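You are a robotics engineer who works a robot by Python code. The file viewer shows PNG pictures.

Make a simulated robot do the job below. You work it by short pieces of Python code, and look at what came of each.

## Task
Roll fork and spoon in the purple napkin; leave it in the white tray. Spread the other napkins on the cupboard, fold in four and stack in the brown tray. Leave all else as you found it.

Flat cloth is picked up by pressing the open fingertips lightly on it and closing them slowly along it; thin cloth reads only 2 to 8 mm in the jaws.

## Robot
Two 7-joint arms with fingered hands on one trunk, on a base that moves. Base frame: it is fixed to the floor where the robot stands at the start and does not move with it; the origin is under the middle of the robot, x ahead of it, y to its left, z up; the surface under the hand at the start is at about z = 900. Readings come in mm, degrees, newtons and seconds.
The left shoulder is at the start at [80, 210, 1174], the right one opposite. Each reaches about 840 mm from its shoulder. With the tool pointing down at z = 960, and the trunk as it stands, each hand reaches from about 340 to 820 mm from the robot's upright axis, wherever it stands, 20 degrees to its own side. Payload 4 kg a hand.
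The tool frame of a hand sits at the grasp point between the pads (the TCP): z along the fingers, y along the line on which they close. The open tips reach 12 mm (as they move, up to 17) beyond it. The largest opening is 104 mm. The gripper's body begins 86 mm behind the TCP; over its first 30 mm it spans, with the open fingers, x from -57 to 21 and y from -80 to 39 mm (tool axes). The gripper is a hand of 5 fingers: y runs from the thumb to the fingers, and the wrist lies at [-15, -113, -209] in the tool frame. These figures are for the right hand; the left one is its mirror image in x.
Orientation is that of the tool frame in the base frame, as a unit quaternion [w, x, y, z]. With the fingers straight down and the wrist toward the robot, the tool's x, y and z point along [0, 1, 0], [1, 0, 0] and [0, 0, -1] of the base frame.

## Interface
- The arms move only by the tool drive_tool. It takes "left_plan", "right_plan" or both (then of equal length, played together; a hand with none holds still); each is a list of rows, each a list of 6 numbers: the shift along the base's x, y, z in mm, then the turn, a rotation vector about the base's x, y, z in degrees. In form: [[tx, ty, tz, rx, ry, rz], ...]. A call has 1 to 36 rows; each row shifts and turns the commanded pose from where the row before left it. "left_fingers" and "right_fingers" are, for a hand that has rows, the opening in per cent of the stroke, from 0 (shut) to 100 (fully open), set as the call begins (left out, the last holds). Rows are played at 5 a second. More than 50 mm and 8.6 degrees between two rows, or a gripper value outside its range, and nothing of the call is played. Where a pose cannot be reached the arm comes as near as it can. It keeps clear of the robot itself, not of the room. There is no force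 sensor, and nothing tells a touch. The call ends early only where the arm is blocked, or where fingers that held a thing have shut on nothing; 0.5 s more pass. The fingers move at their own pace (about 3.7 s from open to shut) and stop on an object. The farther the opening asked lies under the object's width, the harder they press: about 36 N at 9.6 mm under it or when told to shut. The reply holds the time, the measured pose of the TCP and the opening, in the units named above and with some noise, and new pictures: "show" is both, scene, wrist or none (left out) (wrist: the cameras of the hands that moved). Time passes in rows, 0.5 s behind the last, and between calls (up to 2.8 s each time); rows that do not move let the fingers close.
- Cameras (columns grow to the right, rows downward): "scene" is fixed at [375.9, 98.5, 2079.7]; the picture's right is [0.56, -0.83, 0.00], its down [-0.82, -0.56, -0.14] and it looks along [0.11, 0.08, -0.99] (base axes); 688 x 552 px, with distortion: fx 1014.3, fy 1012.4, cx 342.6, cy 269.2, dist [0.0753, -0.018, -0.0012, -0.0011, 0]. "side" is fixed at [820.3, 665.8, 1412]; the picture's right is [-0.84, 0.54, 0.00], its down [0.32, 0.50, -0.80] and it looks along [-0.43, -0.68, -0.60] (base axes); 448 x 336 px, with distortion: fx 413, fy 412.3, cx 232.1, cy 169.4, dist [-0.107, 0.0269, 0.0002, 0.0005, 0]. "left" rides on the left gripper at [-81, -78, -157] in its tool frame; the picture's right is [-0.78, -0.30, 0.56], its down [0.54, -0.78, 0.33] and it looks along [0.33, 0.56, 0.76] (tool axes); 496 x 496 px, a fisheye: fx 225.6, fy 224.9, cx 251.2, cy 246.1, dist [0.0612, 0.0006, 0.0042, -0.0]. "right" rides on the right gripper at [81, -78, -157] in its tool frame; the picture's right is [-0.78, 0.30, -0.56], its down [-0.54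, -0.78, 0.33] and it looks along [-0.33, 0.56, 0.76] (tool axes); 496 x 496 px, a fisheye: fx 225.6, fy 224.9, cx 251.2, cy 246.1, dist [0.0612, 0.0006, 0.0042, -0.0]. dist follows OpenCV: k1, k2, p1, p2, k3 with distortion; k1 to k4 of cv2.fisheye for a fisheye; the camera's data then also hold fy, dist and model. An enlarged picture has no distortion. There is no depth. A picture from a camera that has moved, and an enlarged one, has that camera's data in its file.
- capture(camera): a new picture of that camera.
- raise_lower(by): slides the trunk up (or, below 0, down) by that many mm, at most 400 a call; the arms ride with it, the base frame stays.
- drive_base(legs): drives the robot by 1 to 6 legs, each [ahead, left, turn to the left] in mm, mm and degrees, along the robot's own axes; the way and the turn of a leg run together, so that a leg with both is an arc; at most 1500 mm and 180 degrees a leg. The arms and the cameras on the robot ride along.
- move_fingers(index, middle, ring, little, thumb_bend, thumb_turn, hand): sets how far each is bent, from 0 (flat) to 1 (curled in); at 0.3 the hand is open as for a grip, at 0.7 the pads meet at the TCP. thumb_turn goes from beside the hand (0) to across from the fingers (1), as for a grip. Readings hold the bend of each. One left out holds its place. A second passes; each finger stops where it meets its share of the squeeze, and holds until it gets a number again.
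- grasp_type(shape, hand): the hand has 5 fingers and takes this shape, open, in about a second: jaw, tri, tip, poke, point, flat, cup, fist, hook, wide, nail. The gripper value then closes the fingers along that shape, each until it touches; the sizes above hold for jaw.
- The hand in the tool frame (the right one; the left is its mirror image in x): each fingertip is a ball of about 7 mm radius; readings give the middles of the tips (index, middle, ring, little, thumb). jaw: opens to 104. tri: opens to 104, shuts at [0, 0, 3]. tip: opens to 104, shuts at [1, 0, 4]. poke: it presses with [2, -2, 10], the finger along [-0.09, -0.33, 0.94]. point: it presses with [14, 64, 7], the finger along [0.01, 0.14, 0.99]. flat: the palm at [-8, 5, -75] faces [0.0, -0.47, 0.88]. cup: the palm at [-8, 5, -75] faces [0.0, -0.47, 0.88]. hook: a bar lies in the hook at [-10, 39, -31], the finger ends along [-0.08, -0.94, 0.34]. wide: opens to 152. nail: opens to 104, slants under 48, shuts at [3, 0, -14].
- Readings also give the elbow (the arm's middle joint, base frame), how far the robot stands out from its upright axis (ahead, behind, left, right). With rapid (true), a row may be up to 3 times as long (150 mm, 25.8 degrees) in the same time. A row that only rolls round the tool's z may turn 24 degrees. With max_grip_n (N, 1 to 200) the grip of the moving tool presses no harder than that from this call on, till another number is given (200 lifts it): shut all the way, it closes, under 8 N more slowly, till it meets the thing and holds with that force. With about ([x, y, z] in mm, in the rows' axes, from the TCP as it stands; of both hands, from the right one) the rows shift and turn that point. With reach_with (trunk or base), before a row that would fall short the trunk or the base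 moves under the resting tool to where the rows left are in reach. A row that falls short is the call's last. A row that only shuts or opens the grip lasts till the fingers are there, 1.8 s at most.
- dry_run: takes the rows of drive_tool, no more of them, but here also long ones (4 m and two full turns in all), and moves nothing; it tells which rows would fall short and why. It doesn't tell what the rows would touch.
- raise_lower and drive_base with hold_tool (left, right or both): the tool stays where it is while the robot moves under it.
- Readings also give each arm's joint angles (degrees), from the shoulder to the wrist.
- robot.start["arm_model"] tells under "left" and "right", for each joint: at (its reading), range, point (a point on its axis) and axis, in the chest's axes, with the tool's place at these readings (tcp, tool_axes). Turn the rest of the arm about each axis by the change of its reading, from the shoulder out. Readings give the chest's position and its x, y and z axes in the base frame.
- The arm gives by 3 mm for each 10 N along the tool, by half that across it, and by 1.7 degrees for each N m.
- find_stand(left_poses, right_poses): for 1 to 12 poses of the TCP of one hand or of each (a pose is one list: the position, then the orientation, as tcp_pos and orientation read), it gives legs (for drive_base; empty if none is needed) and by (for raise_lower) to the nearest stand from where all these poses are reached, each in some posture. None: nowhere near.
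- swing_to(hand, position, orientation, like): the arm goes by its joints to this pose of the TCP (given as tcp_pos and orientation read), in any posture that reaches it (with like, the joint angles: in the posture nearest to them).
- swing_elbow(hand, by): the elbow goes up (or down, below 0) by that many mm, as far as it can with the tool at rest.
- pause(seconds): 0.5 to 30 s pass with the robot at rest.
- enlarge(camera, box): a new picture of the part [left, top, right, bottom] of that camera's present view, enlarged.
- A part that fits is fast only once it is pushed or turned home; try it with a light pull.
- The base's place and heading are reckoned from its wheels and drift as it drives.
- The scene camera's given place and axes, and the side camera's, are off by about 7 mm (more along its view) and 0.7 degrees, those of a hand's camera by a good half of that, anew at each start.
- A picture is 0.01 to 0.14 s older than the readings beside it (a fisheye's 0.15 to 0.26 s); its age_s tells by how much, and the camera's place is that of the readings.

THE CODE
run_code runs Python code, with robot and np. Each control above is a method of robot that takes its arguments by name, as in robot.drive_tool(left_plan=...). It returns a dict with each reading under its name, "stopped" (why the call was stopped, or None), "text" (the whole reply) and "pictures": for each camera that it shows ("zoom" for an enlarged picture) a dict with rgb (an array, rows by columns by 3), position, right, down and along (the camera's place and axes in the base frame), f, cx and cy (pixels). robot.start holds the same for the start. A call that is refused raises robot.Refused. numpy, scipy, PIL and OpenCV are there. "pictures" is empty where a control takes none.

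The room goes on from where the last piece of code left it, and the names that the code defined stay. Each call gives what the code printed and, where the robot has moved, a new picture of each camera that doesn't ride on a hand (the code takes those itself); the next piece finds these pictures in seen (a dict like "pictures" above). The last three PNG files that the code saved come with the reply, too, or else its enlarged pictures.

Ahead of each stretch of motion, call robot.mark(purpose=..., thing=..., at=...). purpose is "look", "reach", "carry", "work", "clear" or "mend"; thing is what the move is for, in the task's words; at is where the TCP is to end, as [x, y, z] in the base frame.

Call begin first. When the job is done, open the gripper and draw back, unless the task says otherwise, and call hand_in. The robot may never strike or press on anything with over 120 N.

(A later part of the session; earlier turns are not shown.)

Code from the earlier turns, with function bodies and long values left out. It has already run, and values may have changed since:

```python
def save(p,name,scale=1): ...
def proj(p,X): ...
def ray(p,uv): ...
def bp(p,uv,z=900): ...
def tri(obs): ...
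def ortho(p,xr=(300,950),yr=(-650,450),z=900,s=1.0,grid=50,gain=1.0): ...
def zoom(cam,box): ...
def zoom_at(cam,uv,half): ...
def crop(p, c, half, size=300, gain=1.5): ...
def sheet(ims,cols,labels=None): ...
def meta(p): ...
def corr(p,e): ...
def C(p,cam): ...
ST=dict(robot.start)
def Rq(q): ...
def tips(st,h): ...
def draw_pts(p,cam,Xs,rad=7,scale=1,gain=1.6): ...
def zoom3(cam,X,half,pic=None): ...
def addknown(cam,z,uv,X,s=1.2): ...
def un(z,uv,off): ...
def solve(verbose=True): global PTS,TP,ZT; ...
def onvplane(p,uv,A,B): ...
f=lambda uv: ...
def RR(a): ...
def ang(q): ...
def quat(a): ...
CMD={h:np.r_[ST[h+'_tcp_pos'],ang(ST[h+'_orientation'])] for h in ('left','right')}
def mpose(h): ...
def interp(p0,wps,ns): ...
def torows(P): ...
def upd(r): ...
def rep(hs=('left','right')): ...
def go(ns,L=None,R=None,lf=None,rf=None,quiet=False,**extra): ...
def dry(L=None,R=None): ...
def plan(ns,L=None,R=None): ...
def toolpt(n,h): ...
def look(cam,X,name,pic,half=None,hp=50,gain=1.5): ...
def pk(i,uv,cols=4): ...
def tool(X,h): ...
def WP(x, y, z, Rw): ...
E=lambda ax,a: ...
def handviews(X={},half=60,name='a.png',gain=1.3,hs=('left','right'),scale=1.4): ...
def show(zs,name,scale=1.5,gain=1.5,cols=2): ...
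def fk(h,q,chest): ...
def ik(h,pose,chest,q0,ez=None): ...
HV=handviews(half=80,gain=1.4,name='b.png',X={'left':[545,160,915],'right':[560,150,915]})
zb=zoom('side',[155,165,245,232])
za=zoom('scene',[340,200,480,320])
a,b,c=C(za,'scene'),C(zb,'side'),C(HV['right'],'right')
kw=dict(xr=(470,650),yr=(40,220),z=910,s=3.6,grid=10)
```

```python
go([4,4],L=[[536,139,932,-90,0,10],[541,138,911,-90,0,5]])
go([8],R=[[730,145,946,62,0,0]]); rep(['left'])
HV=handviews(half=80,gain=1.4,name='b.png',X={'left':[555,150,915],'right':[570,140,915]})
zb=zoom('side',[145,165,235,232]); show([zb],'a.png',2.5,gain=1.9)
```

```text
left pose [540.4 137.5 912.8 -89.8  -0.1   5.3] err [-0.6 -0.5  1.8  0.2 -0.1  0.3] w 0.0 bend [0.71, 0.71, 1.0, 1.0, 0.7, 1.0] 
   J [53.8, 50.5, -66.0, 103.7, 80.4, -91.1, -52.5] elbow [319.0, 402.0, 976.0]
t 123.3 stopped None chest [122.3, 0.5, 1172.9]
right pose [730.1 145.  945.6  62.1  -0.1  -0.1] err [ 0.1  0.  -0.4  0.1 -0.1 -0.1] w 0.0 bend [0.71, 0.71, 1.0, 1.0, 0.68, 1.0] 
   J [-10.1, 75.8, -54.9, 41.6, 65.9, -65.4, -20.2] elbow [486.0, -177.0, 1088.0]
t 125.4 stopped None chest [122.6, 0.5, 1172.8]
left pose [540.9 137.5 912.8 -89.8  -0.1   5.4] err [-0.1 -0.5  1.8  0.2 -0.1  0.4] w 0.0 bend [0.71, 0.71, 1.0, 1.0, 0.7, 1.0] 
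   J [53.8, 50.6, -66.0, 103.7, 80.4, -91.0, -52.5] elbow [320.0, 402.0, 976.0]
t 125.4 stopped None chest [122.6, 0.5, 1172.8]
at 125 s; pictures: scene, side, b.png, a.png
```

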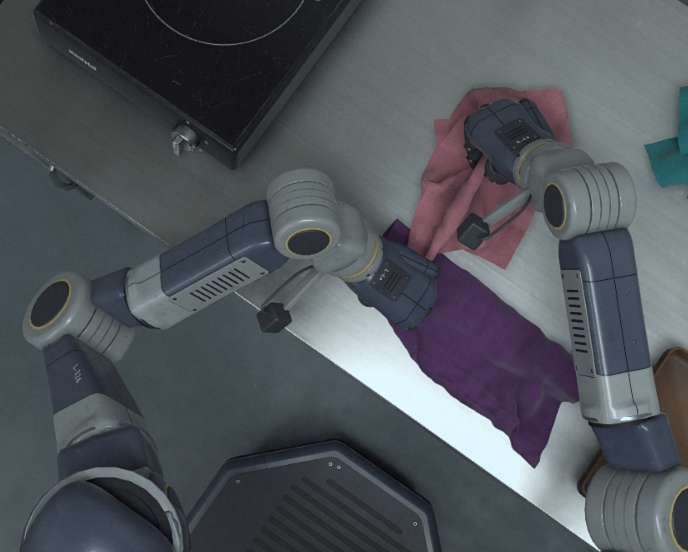

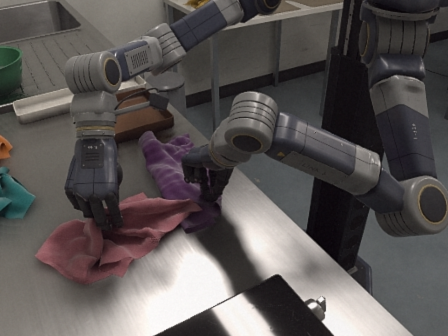

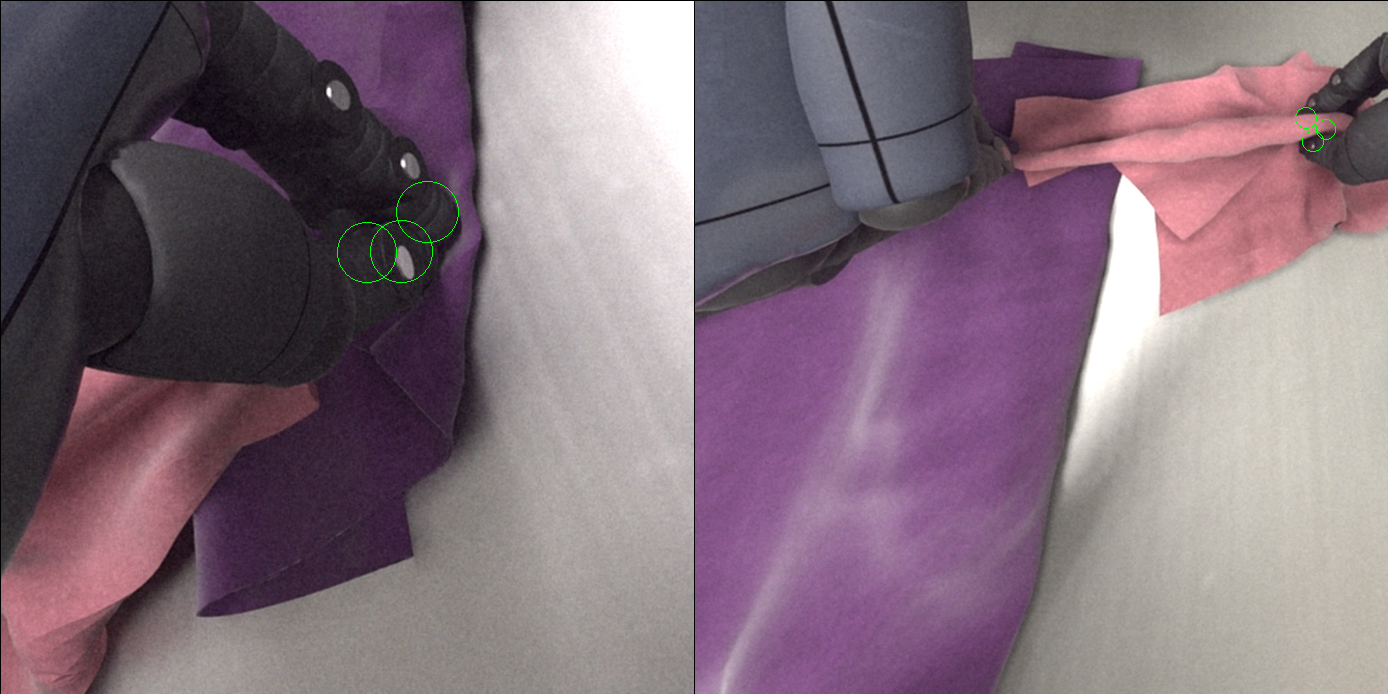

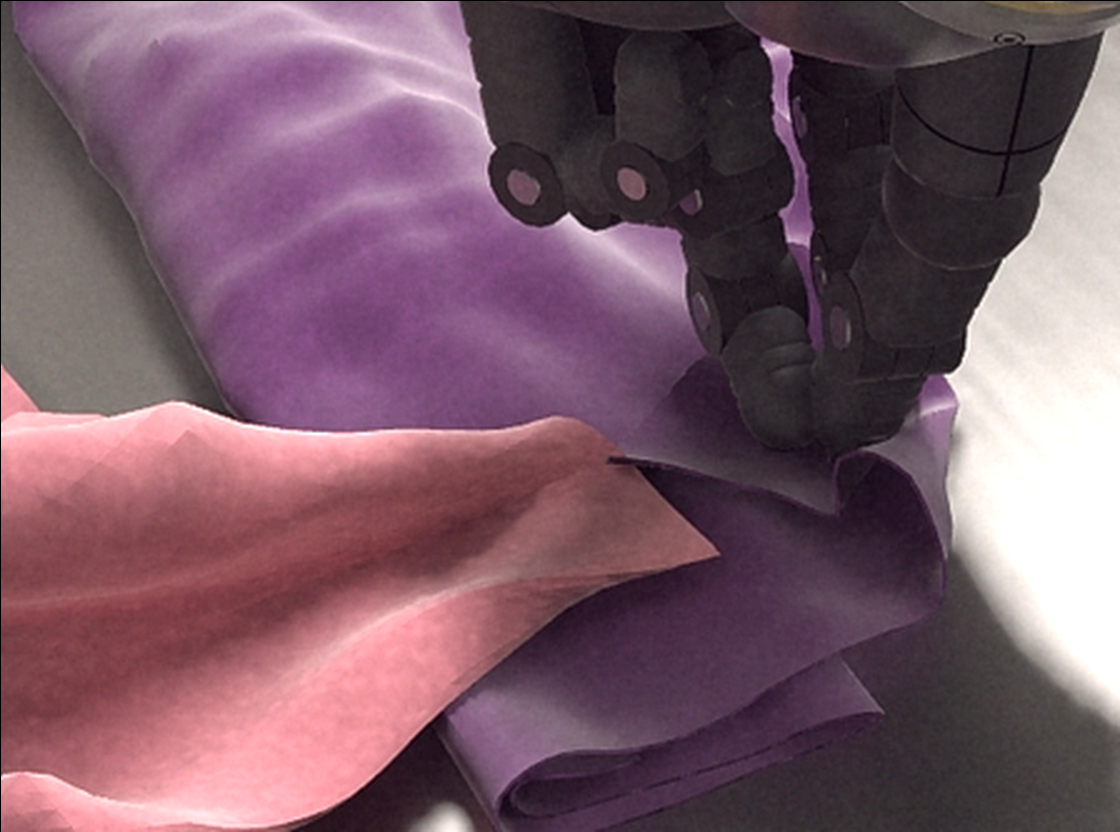

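```python
go([2,8],L=[[541,138,908.8,-90,0,5]]*2,R=[[732,145,946,62,0,0],[756,146,948,56,0,0]])
HV=handviews(half=80,gain=1.4,name='b.png',X={'left':[555,150,915],'right':[590,140,915]})
zb=zoom('side',[135,165,235,240]); show([zb],'a.png',2.5,gain=1.9)
```

```text
left pose [542.1 137.5 912.  -89.8   0.1   5.3] err [ 1.1 -0.5  3.2  0.2  0.1  0.3] w 0.0 bend [0.71, 0.72, 1.0, 1.0, 0.7, 1.0] 
   J [53.4, 50.7, -66.1, 103.4, 80.2, -91.0, -52.5] elbow [321.0, 402.0, 977.0]
right pose [753.9 146.7 947.3  56.4   0.1   0.3] err [-2.1  0.7 -0.7  0.4  0.1  0.3] w 0.0 bend [0.71, 0.71, 1.0, 1.0, 0.68, 1.0] 
   J [-13.4, 78.5, -54.2, 33.4, 64.5, -63.1, -18.1] elbow [487.0, -160.0, 1102.0]
t 127.9 stopped None chest [122.2, 0.4, 1172.9]
at 128 s; pictures: scene, side, b.png, a.png
```

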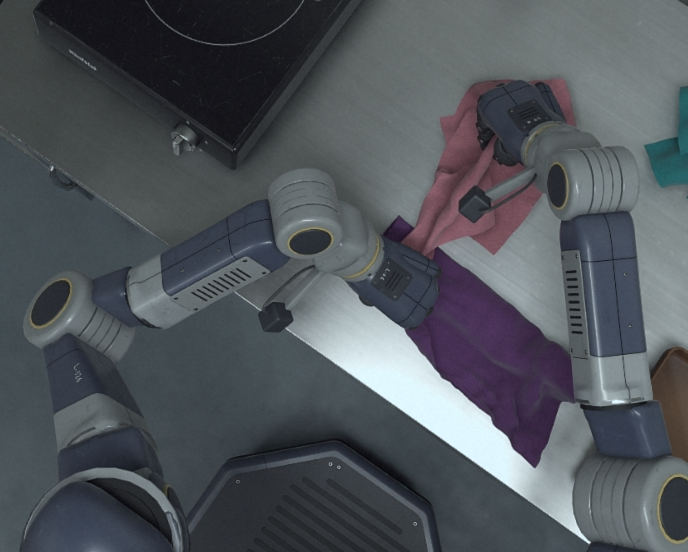

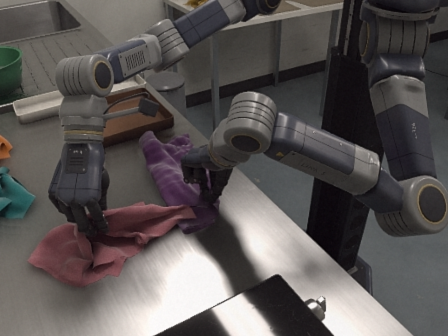

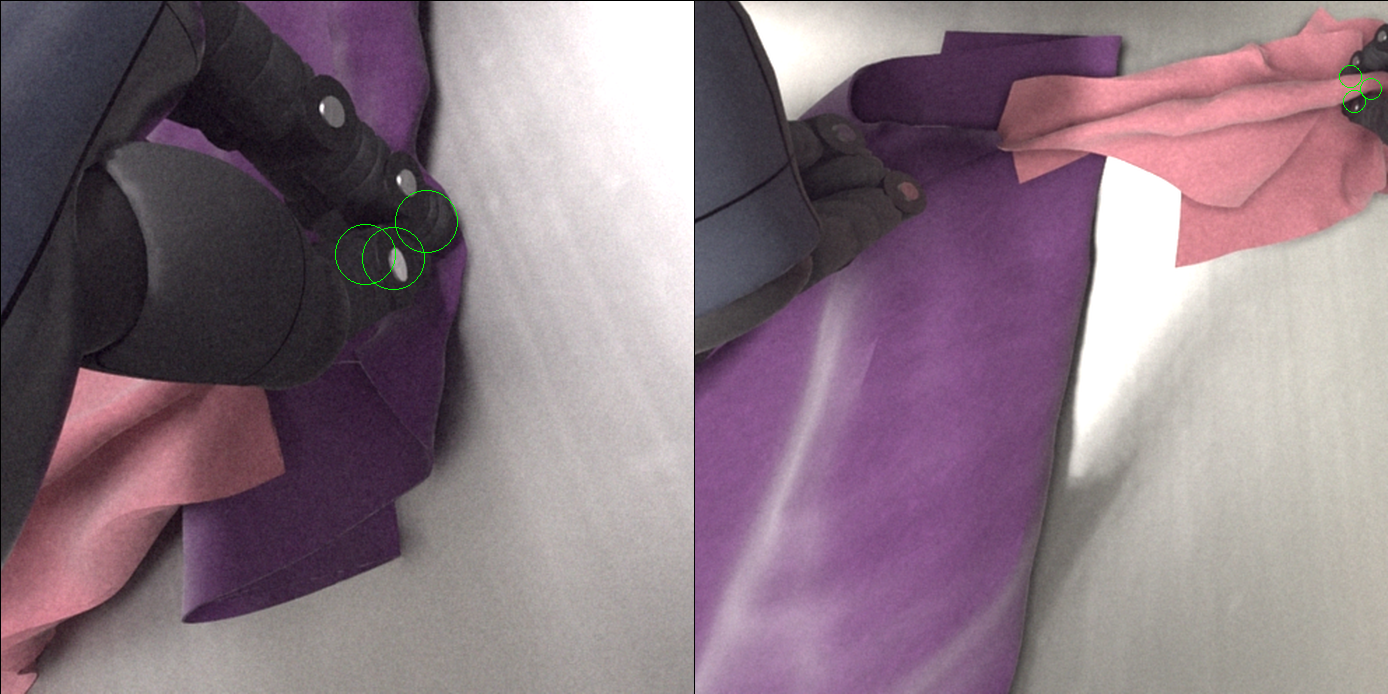

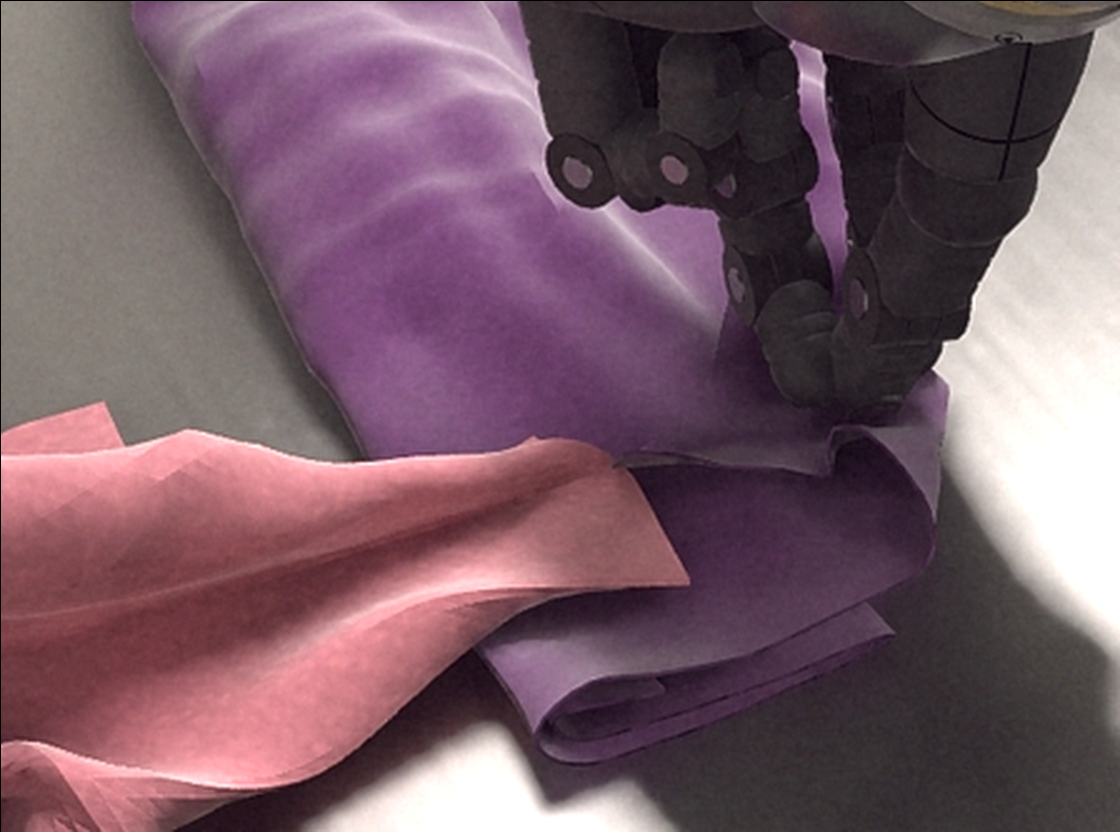

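```python
go([2,5],L=[[541,138,905.8,-90,0,5]]*2,R=[[756,146,948,56,0,0],[767,146.5,948,55,0,0]],rf=0,max_grip_n=30)
HV=handviews(half=60,gain=1.4,name='b.png',X={'left':[560,150,915],'right':[590,140,915]})
zb=zoom('side',[155,185,230,241]); show([zb],'a.png',2.5,gain=1.9)
```

```text
left pose [542.9 137.3 911.  -89.7  -0.    5.4] err [ 1.9 -0.7  5.2  0.3 -0.   0.4] w 0.0 bend [0.72, 0.72, 1.0, 1.0, 0.72, 1.0] 
   J [53.4, 50.6, -66.1, 103.1, 80.1, -90.8, -52.7] elbow [321.0, 402.0, 976.0]
right pose [764.1 147.6 946.9  55.1   0.2   0.5] err [-2.9  1.1 -1.1  0.1  0.2  0.5] w 0.0 bend [0.71, 0.71, 1.0, 1.0, 0.68, 1.0] 
   J [-15.5, 80.0, -53.4, 28.0, 64.9, -62.1, -19.7] elbow [486.0, -149.0, 1109.0]
t 129.8 stopped None chest [121.7, 0.2, 1172.9]
at 130 s; pictures: scene, side, b.png, a.png
```

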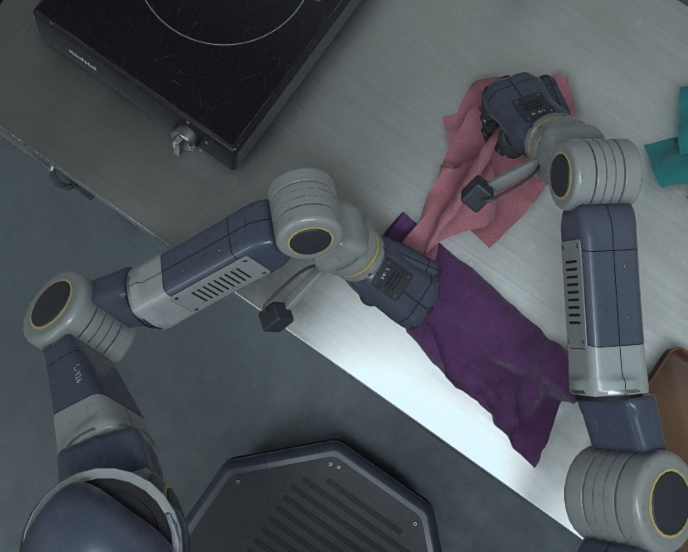

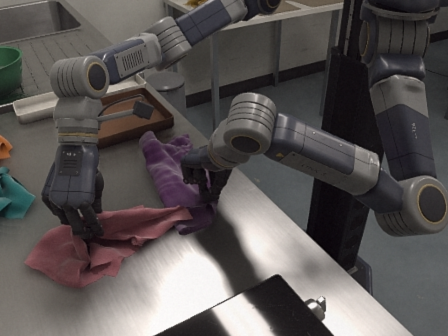

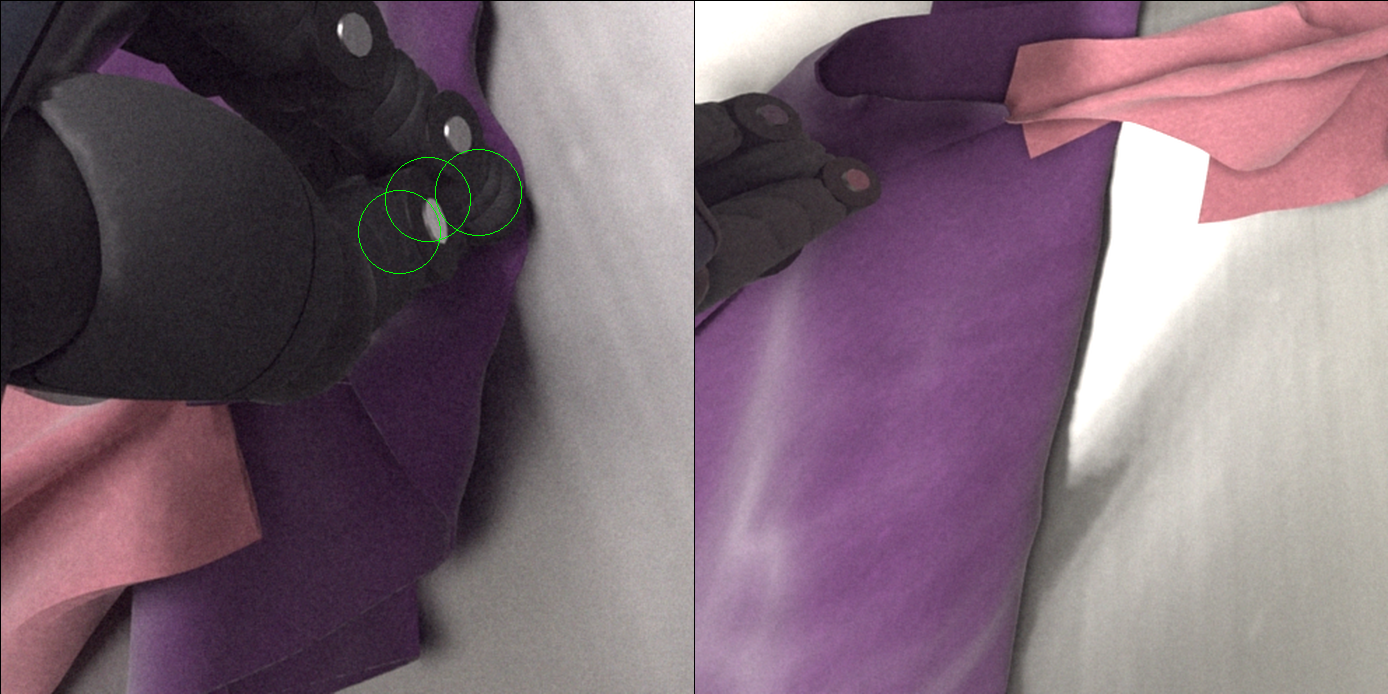

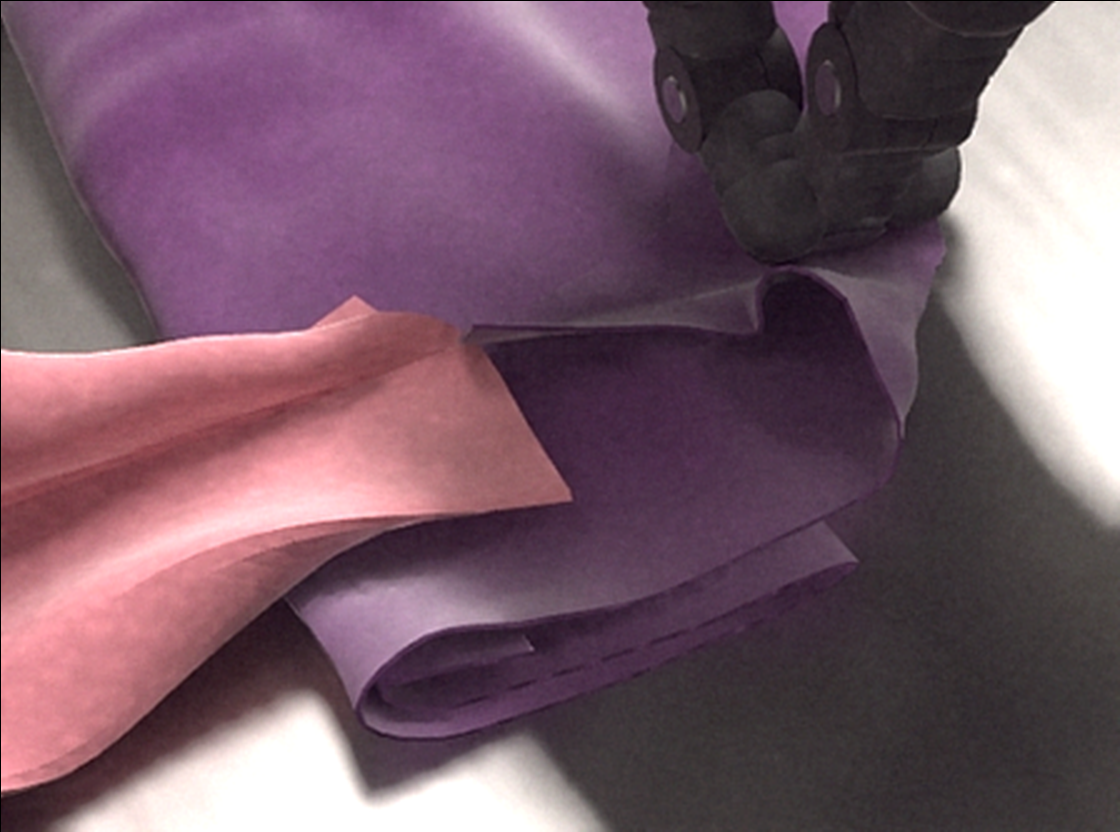

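```python
Lk,e=tri([(C(zb,'side'),np.array((470,333))/2.5),(C(HV['right'],'right'),np.array((1008-694,118))/1.4)]); print(Lk,e)
def tight(cam,X,pic,hp=60,size=600,gain=1.7):
    z=zoom3(cam,X,{'scene':40,'side':25,'left':25,'right':25}[cam],pic); return crop(z,proj(C(z,cam),X),hp,size,gain)
sheet([tight('right',Lk,HV['right_full'],70,gain=1.3),tight('side',Lk,seen['side'],60,gain=2),tight('scene',Lk,seen['scene'],100)],3).save('a.png')
```

```text
[597.2 143.3 911.6] [0.2, 0.2]
at 130 s; pictures: a.png
```

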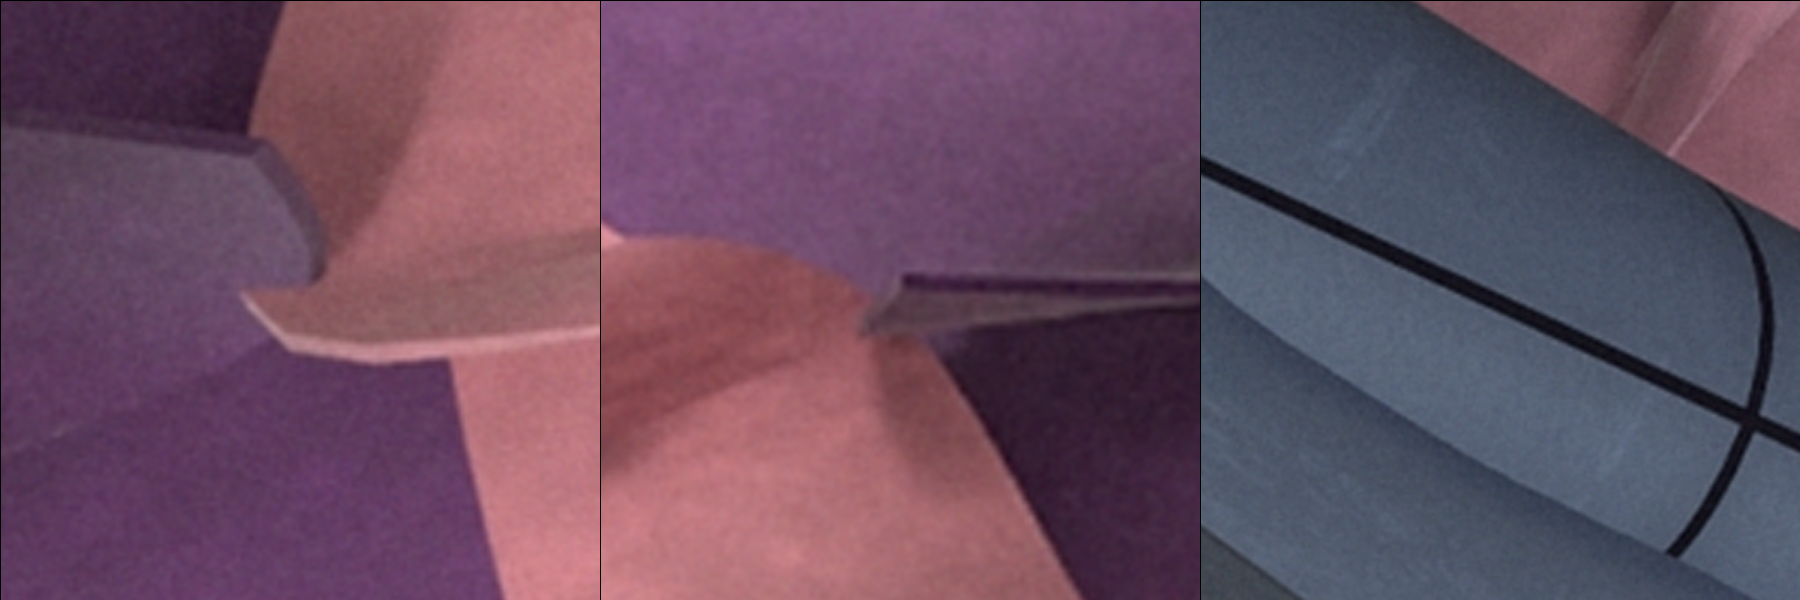

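```python
go([3,3,3],L=[[542,138,911,-90,0,4],[545,140,932,-90,0,0],[548,141,930,-90,0,0]],R=[[752,146,946,56,0,0]]*3,lf=52)
HV=handviews(half=70,gain=1.5,name='b.png',X={'left':[555,145,912],'right':[570,140,915]})
zb=zoom('side',[155,175,245,242]); show([zb],'a.png',2.5,gain=1.9)
kw=dict(xr=(480,640),yr=(60,220),z=908,s=4,grid=10)
sheet([ortho(C(HV['right_full'],'right'),gain=1.5,**kw),ortho(C(HV['left'],'left'),gain=1.9,**kw)],2).save('c.png'); print(tips(ST,'left'))
```

```text
left pose [548.1 140.8 930.2 -90.    0.1   0.3] err [ 0.1 -0.2  0.2  0.   0.1  0.3] w 55.1 bend [0.49, 0.49, 0.95, 0.96, 0.48, 1.0] 
   J [49.7, 55.7, -63.2, 98.4, 86.0, -94.1, -49.9] elbow [344.0, 406.0, 996.0]
right pose [752.9 146.  946.1  56.    0.1  -0. ] err [ 0.9  0.   0.1  0.   0.1 -0. ] w 0.0 bend [0.71, 0.71, 1.0, 1.0, 0.68, 1.0] 
   J [-12.9, 77.9, -54.2, 35.1, 63.4, -63.2, -16.7] elbow [486.0, -162.0, 1099.0]
t 131.8 stopped None chest [123.3, 0.6, 1173.0]
[[540.2 106.9 925.9]
 [556.5 106.9 926.2]
 [572.6 147.  985.1]
 [584.8 148.2 992.5]
 [548.9 176.1 928. ]]
at 132 s; pictures: scene, side, b.png, a.png, c.png
```

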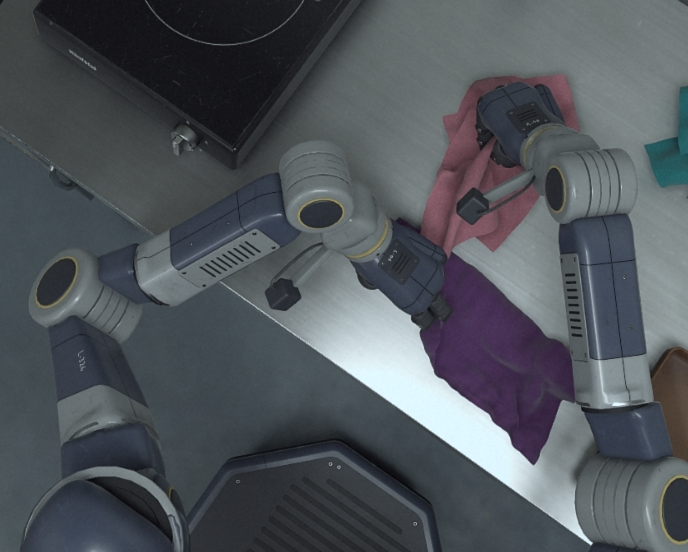

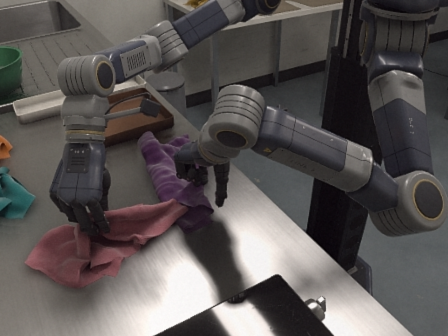

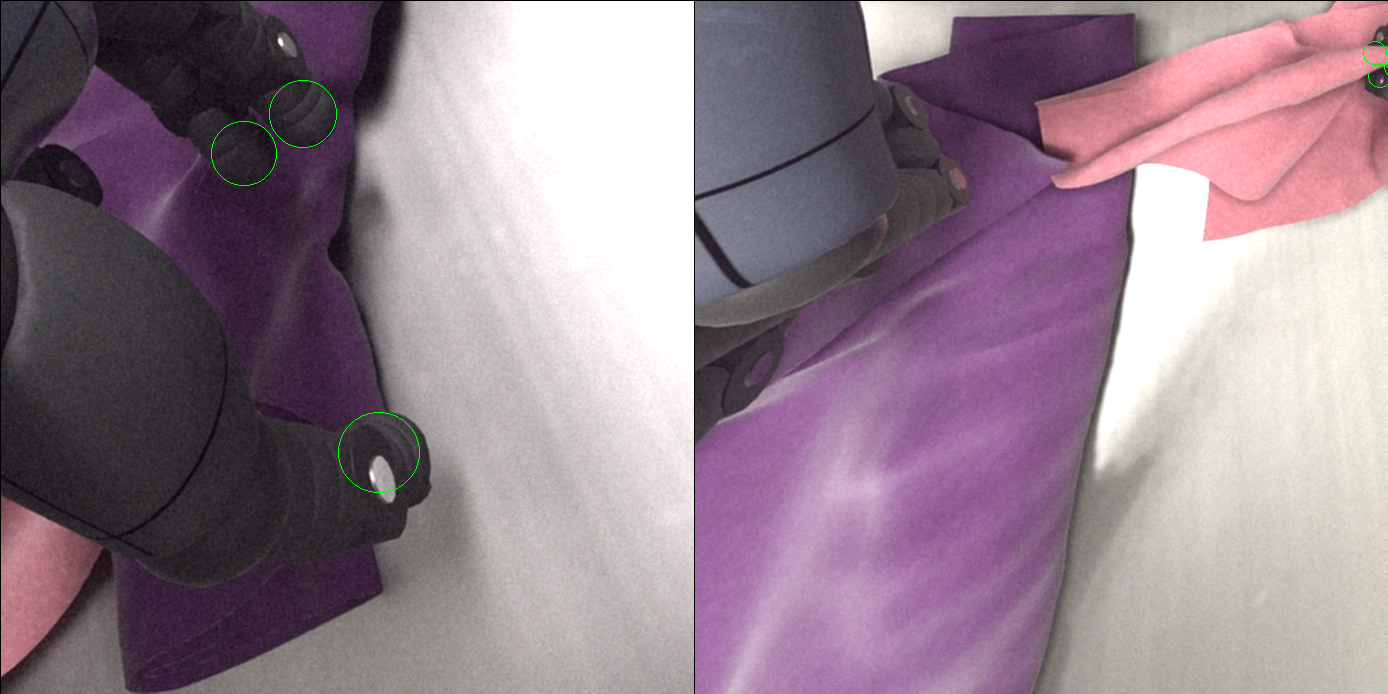

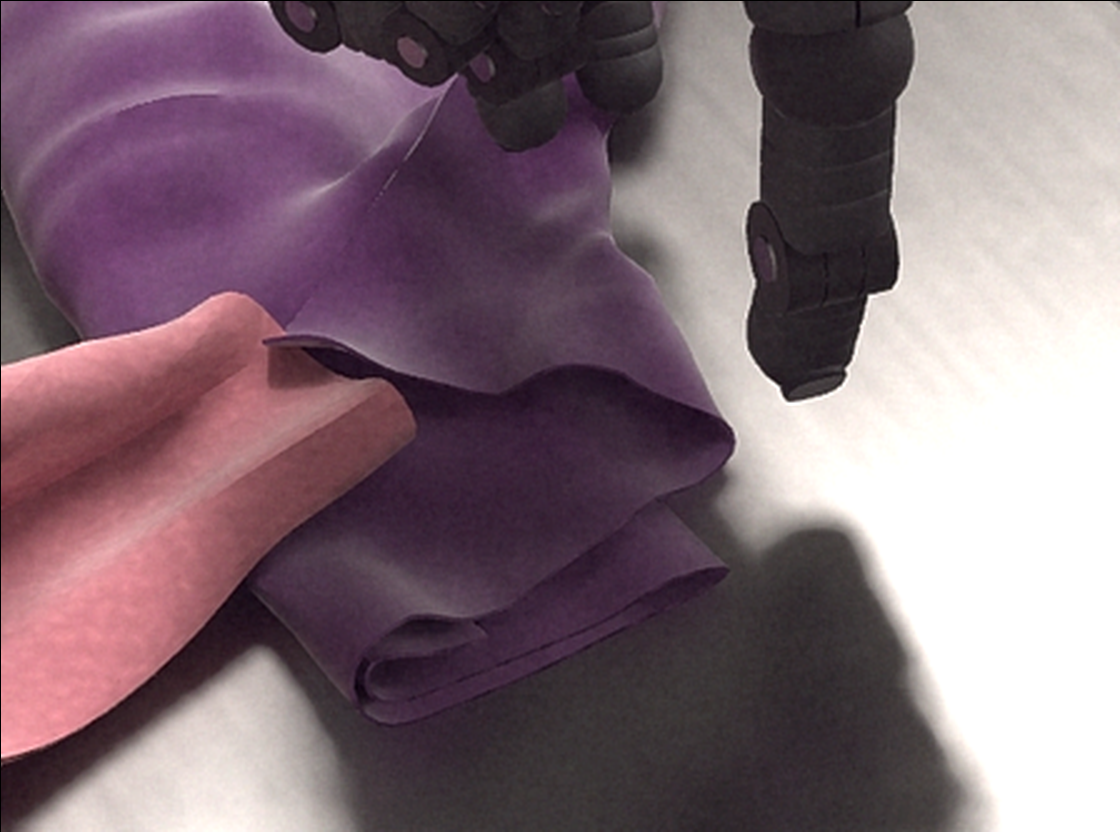

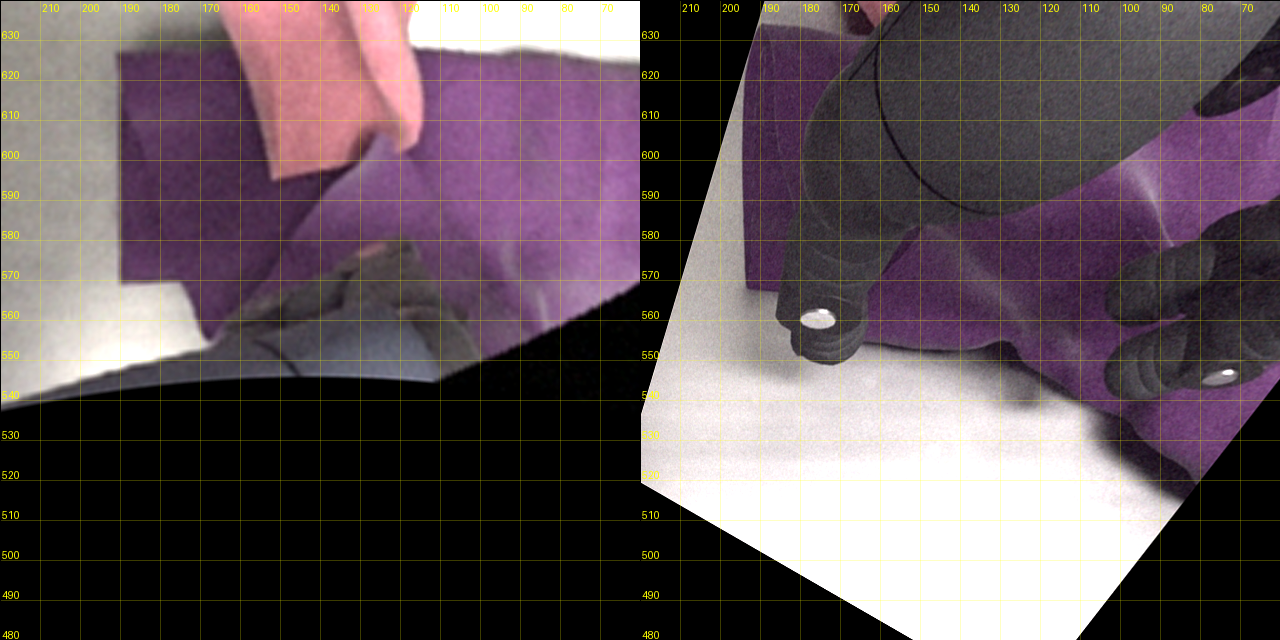

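```python
dry(L=[[558,128,938,-90,0,28]],R=[[692,130,1064,56,0,0]])
go([5,5],L=[[548,132,938,-90,0,14],[556,128,938,-90,0,28]],R=[[735,138,1005,56,0,0],[692,130,1064,56,0,0]],lf=70)
HV=handviews(half=70,gain=1.5,name='b.png',X={'left':[570,130,930],'right':[580,130,935]})
zb=zoom('side',[140,150,260,240]); show([zb],'a.png',2.5,gain=1.9)
```

```text
every row is in reach
left fingertips at the last pose, as now bent (base frame): [[553.0, 93.0, 931.0], [568.0, 93.0, 938.0], [555.0, 134.0, 998.0], [562.0, 135.0, 1010.0], [560.0, 162.0, 935.0]]
right fingertips at the last pose, as now bent (base frame): [[685.0, 136.0, 1060.0], [699.0, 126.0, 1060.0], [710.0, 112.0, 1129.0], [719.0, 104.0, 1135.0], [685.0, 121.0, 1061.0]]
left pose [556.5 127.8 938.3 -89.8   0.2  28.1] err [ 0.5 -0.2  0.3  0.2  0.2  0.1] w 72.9 bend [0.42, 0.42, 0.95, 0.96, 0.42, 0.99] 
   J [61.3, 44.8, -69.8, 118.5, 67.0, -80.6, -59.1] elbow [283.0, 399.0, 956.0]
right pose [ 691.7  129.7 1064.3   55.9    0.     0. ] err [-0.3 -0.3  0.3 -0.1  0.   0. ] w 0.0 bend [0.71, 0.71, 1.0, 1.0, 0.68, 1.0] 
   J [-5.3, 85.0, -54.3, 56.9, 65.1, -79.0, -1.4] elbow [497.0, -200.0, 1135.0]
t 134.2 stopped None chest [122.8, 0.3, 1173.2]
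at 135 s; pictures: scene, side, b.png, a.png
```

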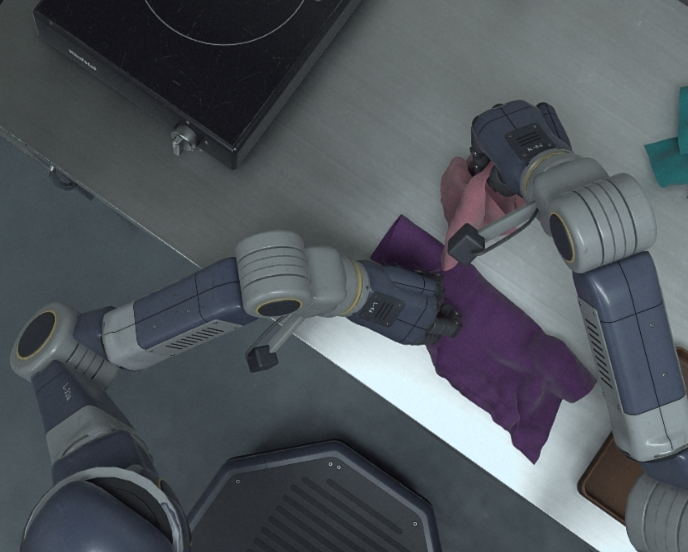

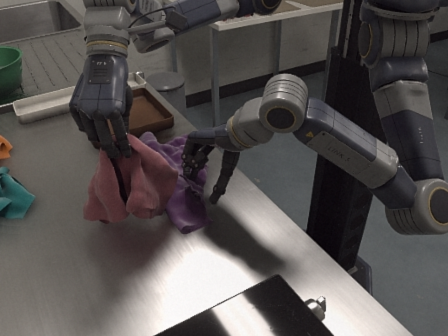

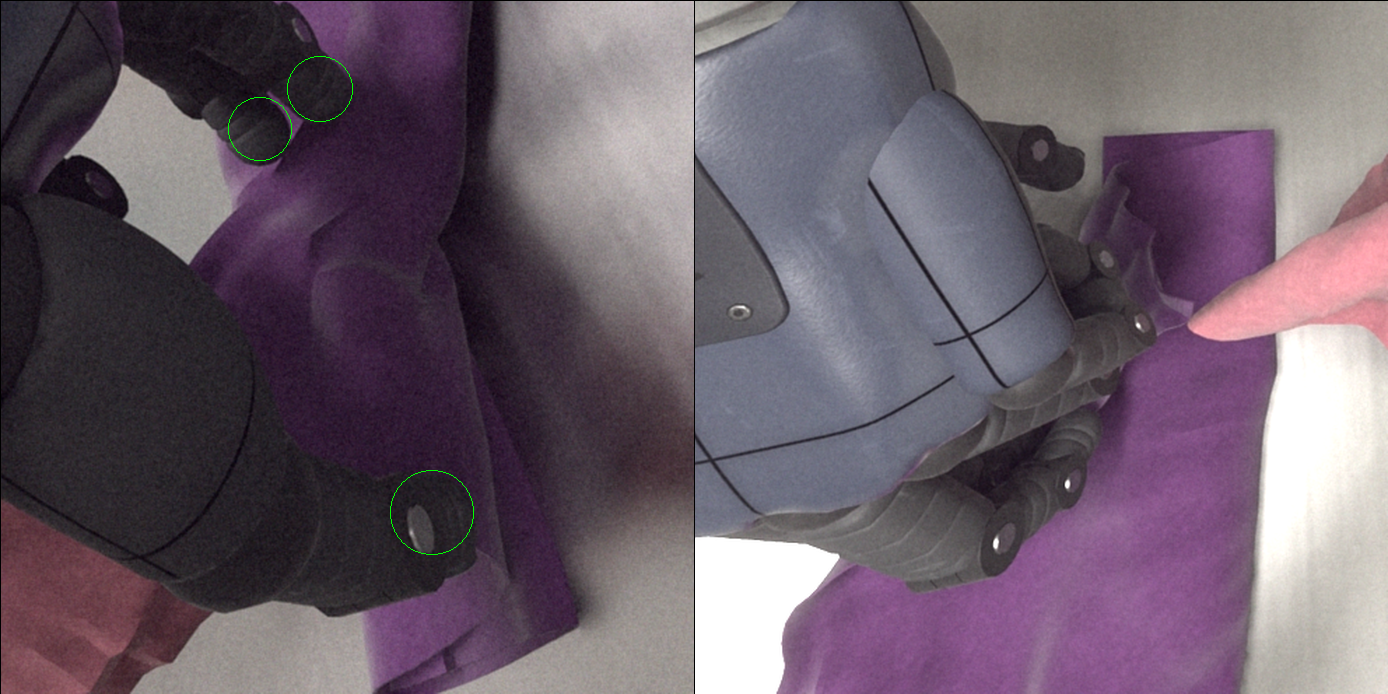

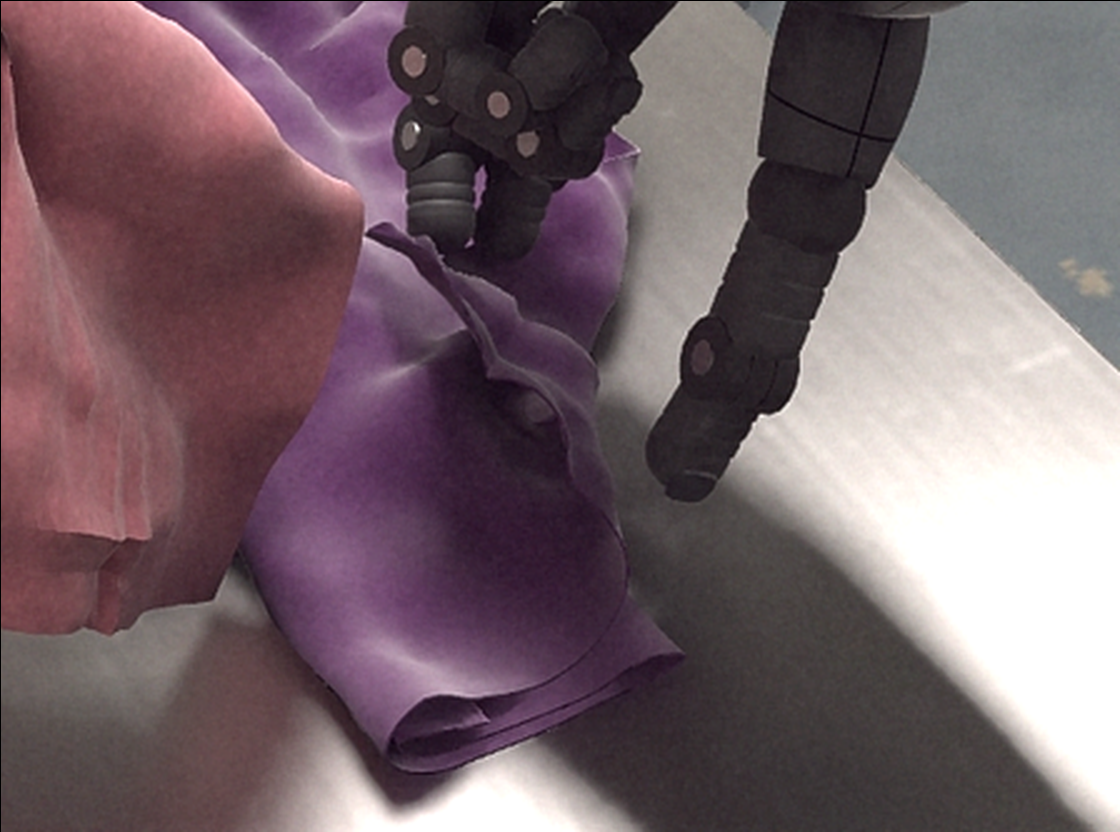

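```python
b,c=C(zb,'side'),C(HV['right'],'right')
print(tri([(b,np.array((366,233))/2.5),(c,np.array((1190-694,322))/1.4)]))
print(tri([(b,np.array((490,376))/2.5),(c,np.array((1153-694,238))/1.4)]))
print(tri([(b,np.array((555,400))/2.5),(c,np.array((1127-694,205))/1.4)]))
print(tips(ST,'left'))
```

```text
(array([593.2, 111.8, 963.5]), [0.6, 0.6])
(array([583.5, 143. , 944.5]), [0.6, 0.6])
(array([575.9, 155.8, 944.1]), [0.4, 0.4])
[[ 550.5   84.9  930.1]
 [ 565.4   84.6  938.2]
 [ 552.6  133.9  998.3]
 [ 558.6  135.8 1009.9]
 [ 557.4  171.9  935.1]]
at 135 s; pictures: none, as the robot has not moved
```

```python
go([3],L=[[577,123,943,-90,0,28]],quiet=True)
go([8],L=[CMD['left']],lf=0,max_grip_n=200); print(ST['left_fingertips'])
HV=handviews(half=50,gain=1.5,name='c.png',X={'left':[577,125,940],'right':[585,120,950]})
go([6],R=[[712,131,1084,56,0,0]],L=[CMD['left']],rf=0,lf=0,max_grip_n=200)
HV=handviews(half=50,gain=1.5,name='b.png',X={'left':[577,125,940],'right':[590,120,955]})
zb=zoom('side',[150,150,240,217]); show([zb],'a.png',2.5,gain=1.9)
```

```text
left pose [577.1 122.9 943.3 -89.9   0.2  28.1] err [ 0.1 -0.1  0.3  0.1  0.2  0.1] w 0.0 bend [0.71, 0.72, 1.0, 1.0, 0.7, 1.0] 
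   J [56.5, 47.6, -67.3, 114.3, 67.8, -79.5, -58.5] elbow [305.0, 400.0, 965.0]
t 140.8 stopped None chest [122.9, 0.5, 1173.2]
[[-8.7, -0.2, 2.7], [9.4, 0.5, 4.2], [25.5, -6.3, -64.8], [36.8, -4.5, -69.6], [1.0, -6.3, 2.6]]
left pose [577.4 123.  943.7 -89.8   0.2  28.1] err [0.4 0.  0.7 0.2 0.2 0.1] w 0.0 bend [0.71, 0.72, 1.0, 1.0, 0.7, 1.0] 
   J [56.5, 47.7, -67.2, 114.4, 67.8, -79.4, -58.4] elbow [305.0, 400.0, 966.0]
right pose [ 711.3  131.  1083.4   56.     0.1   -0. ] err [-0.7  0.  -0.6  0.   0.1 -0. ] w 0.0 bend [0.7, 0.71, 1.0, 1.0, 0.68, 1.0] 
   J [-7.9, 88.7, -52.7, 48.8, 66.3, -79.2, -6.0] elbow [498.0, -186.0, 1154.0]
t 143.6 stopped None chest [123.0, 0.5, 1173.2]
at 144 s; pictures: scene, side, c.png, b.png, a.png
```

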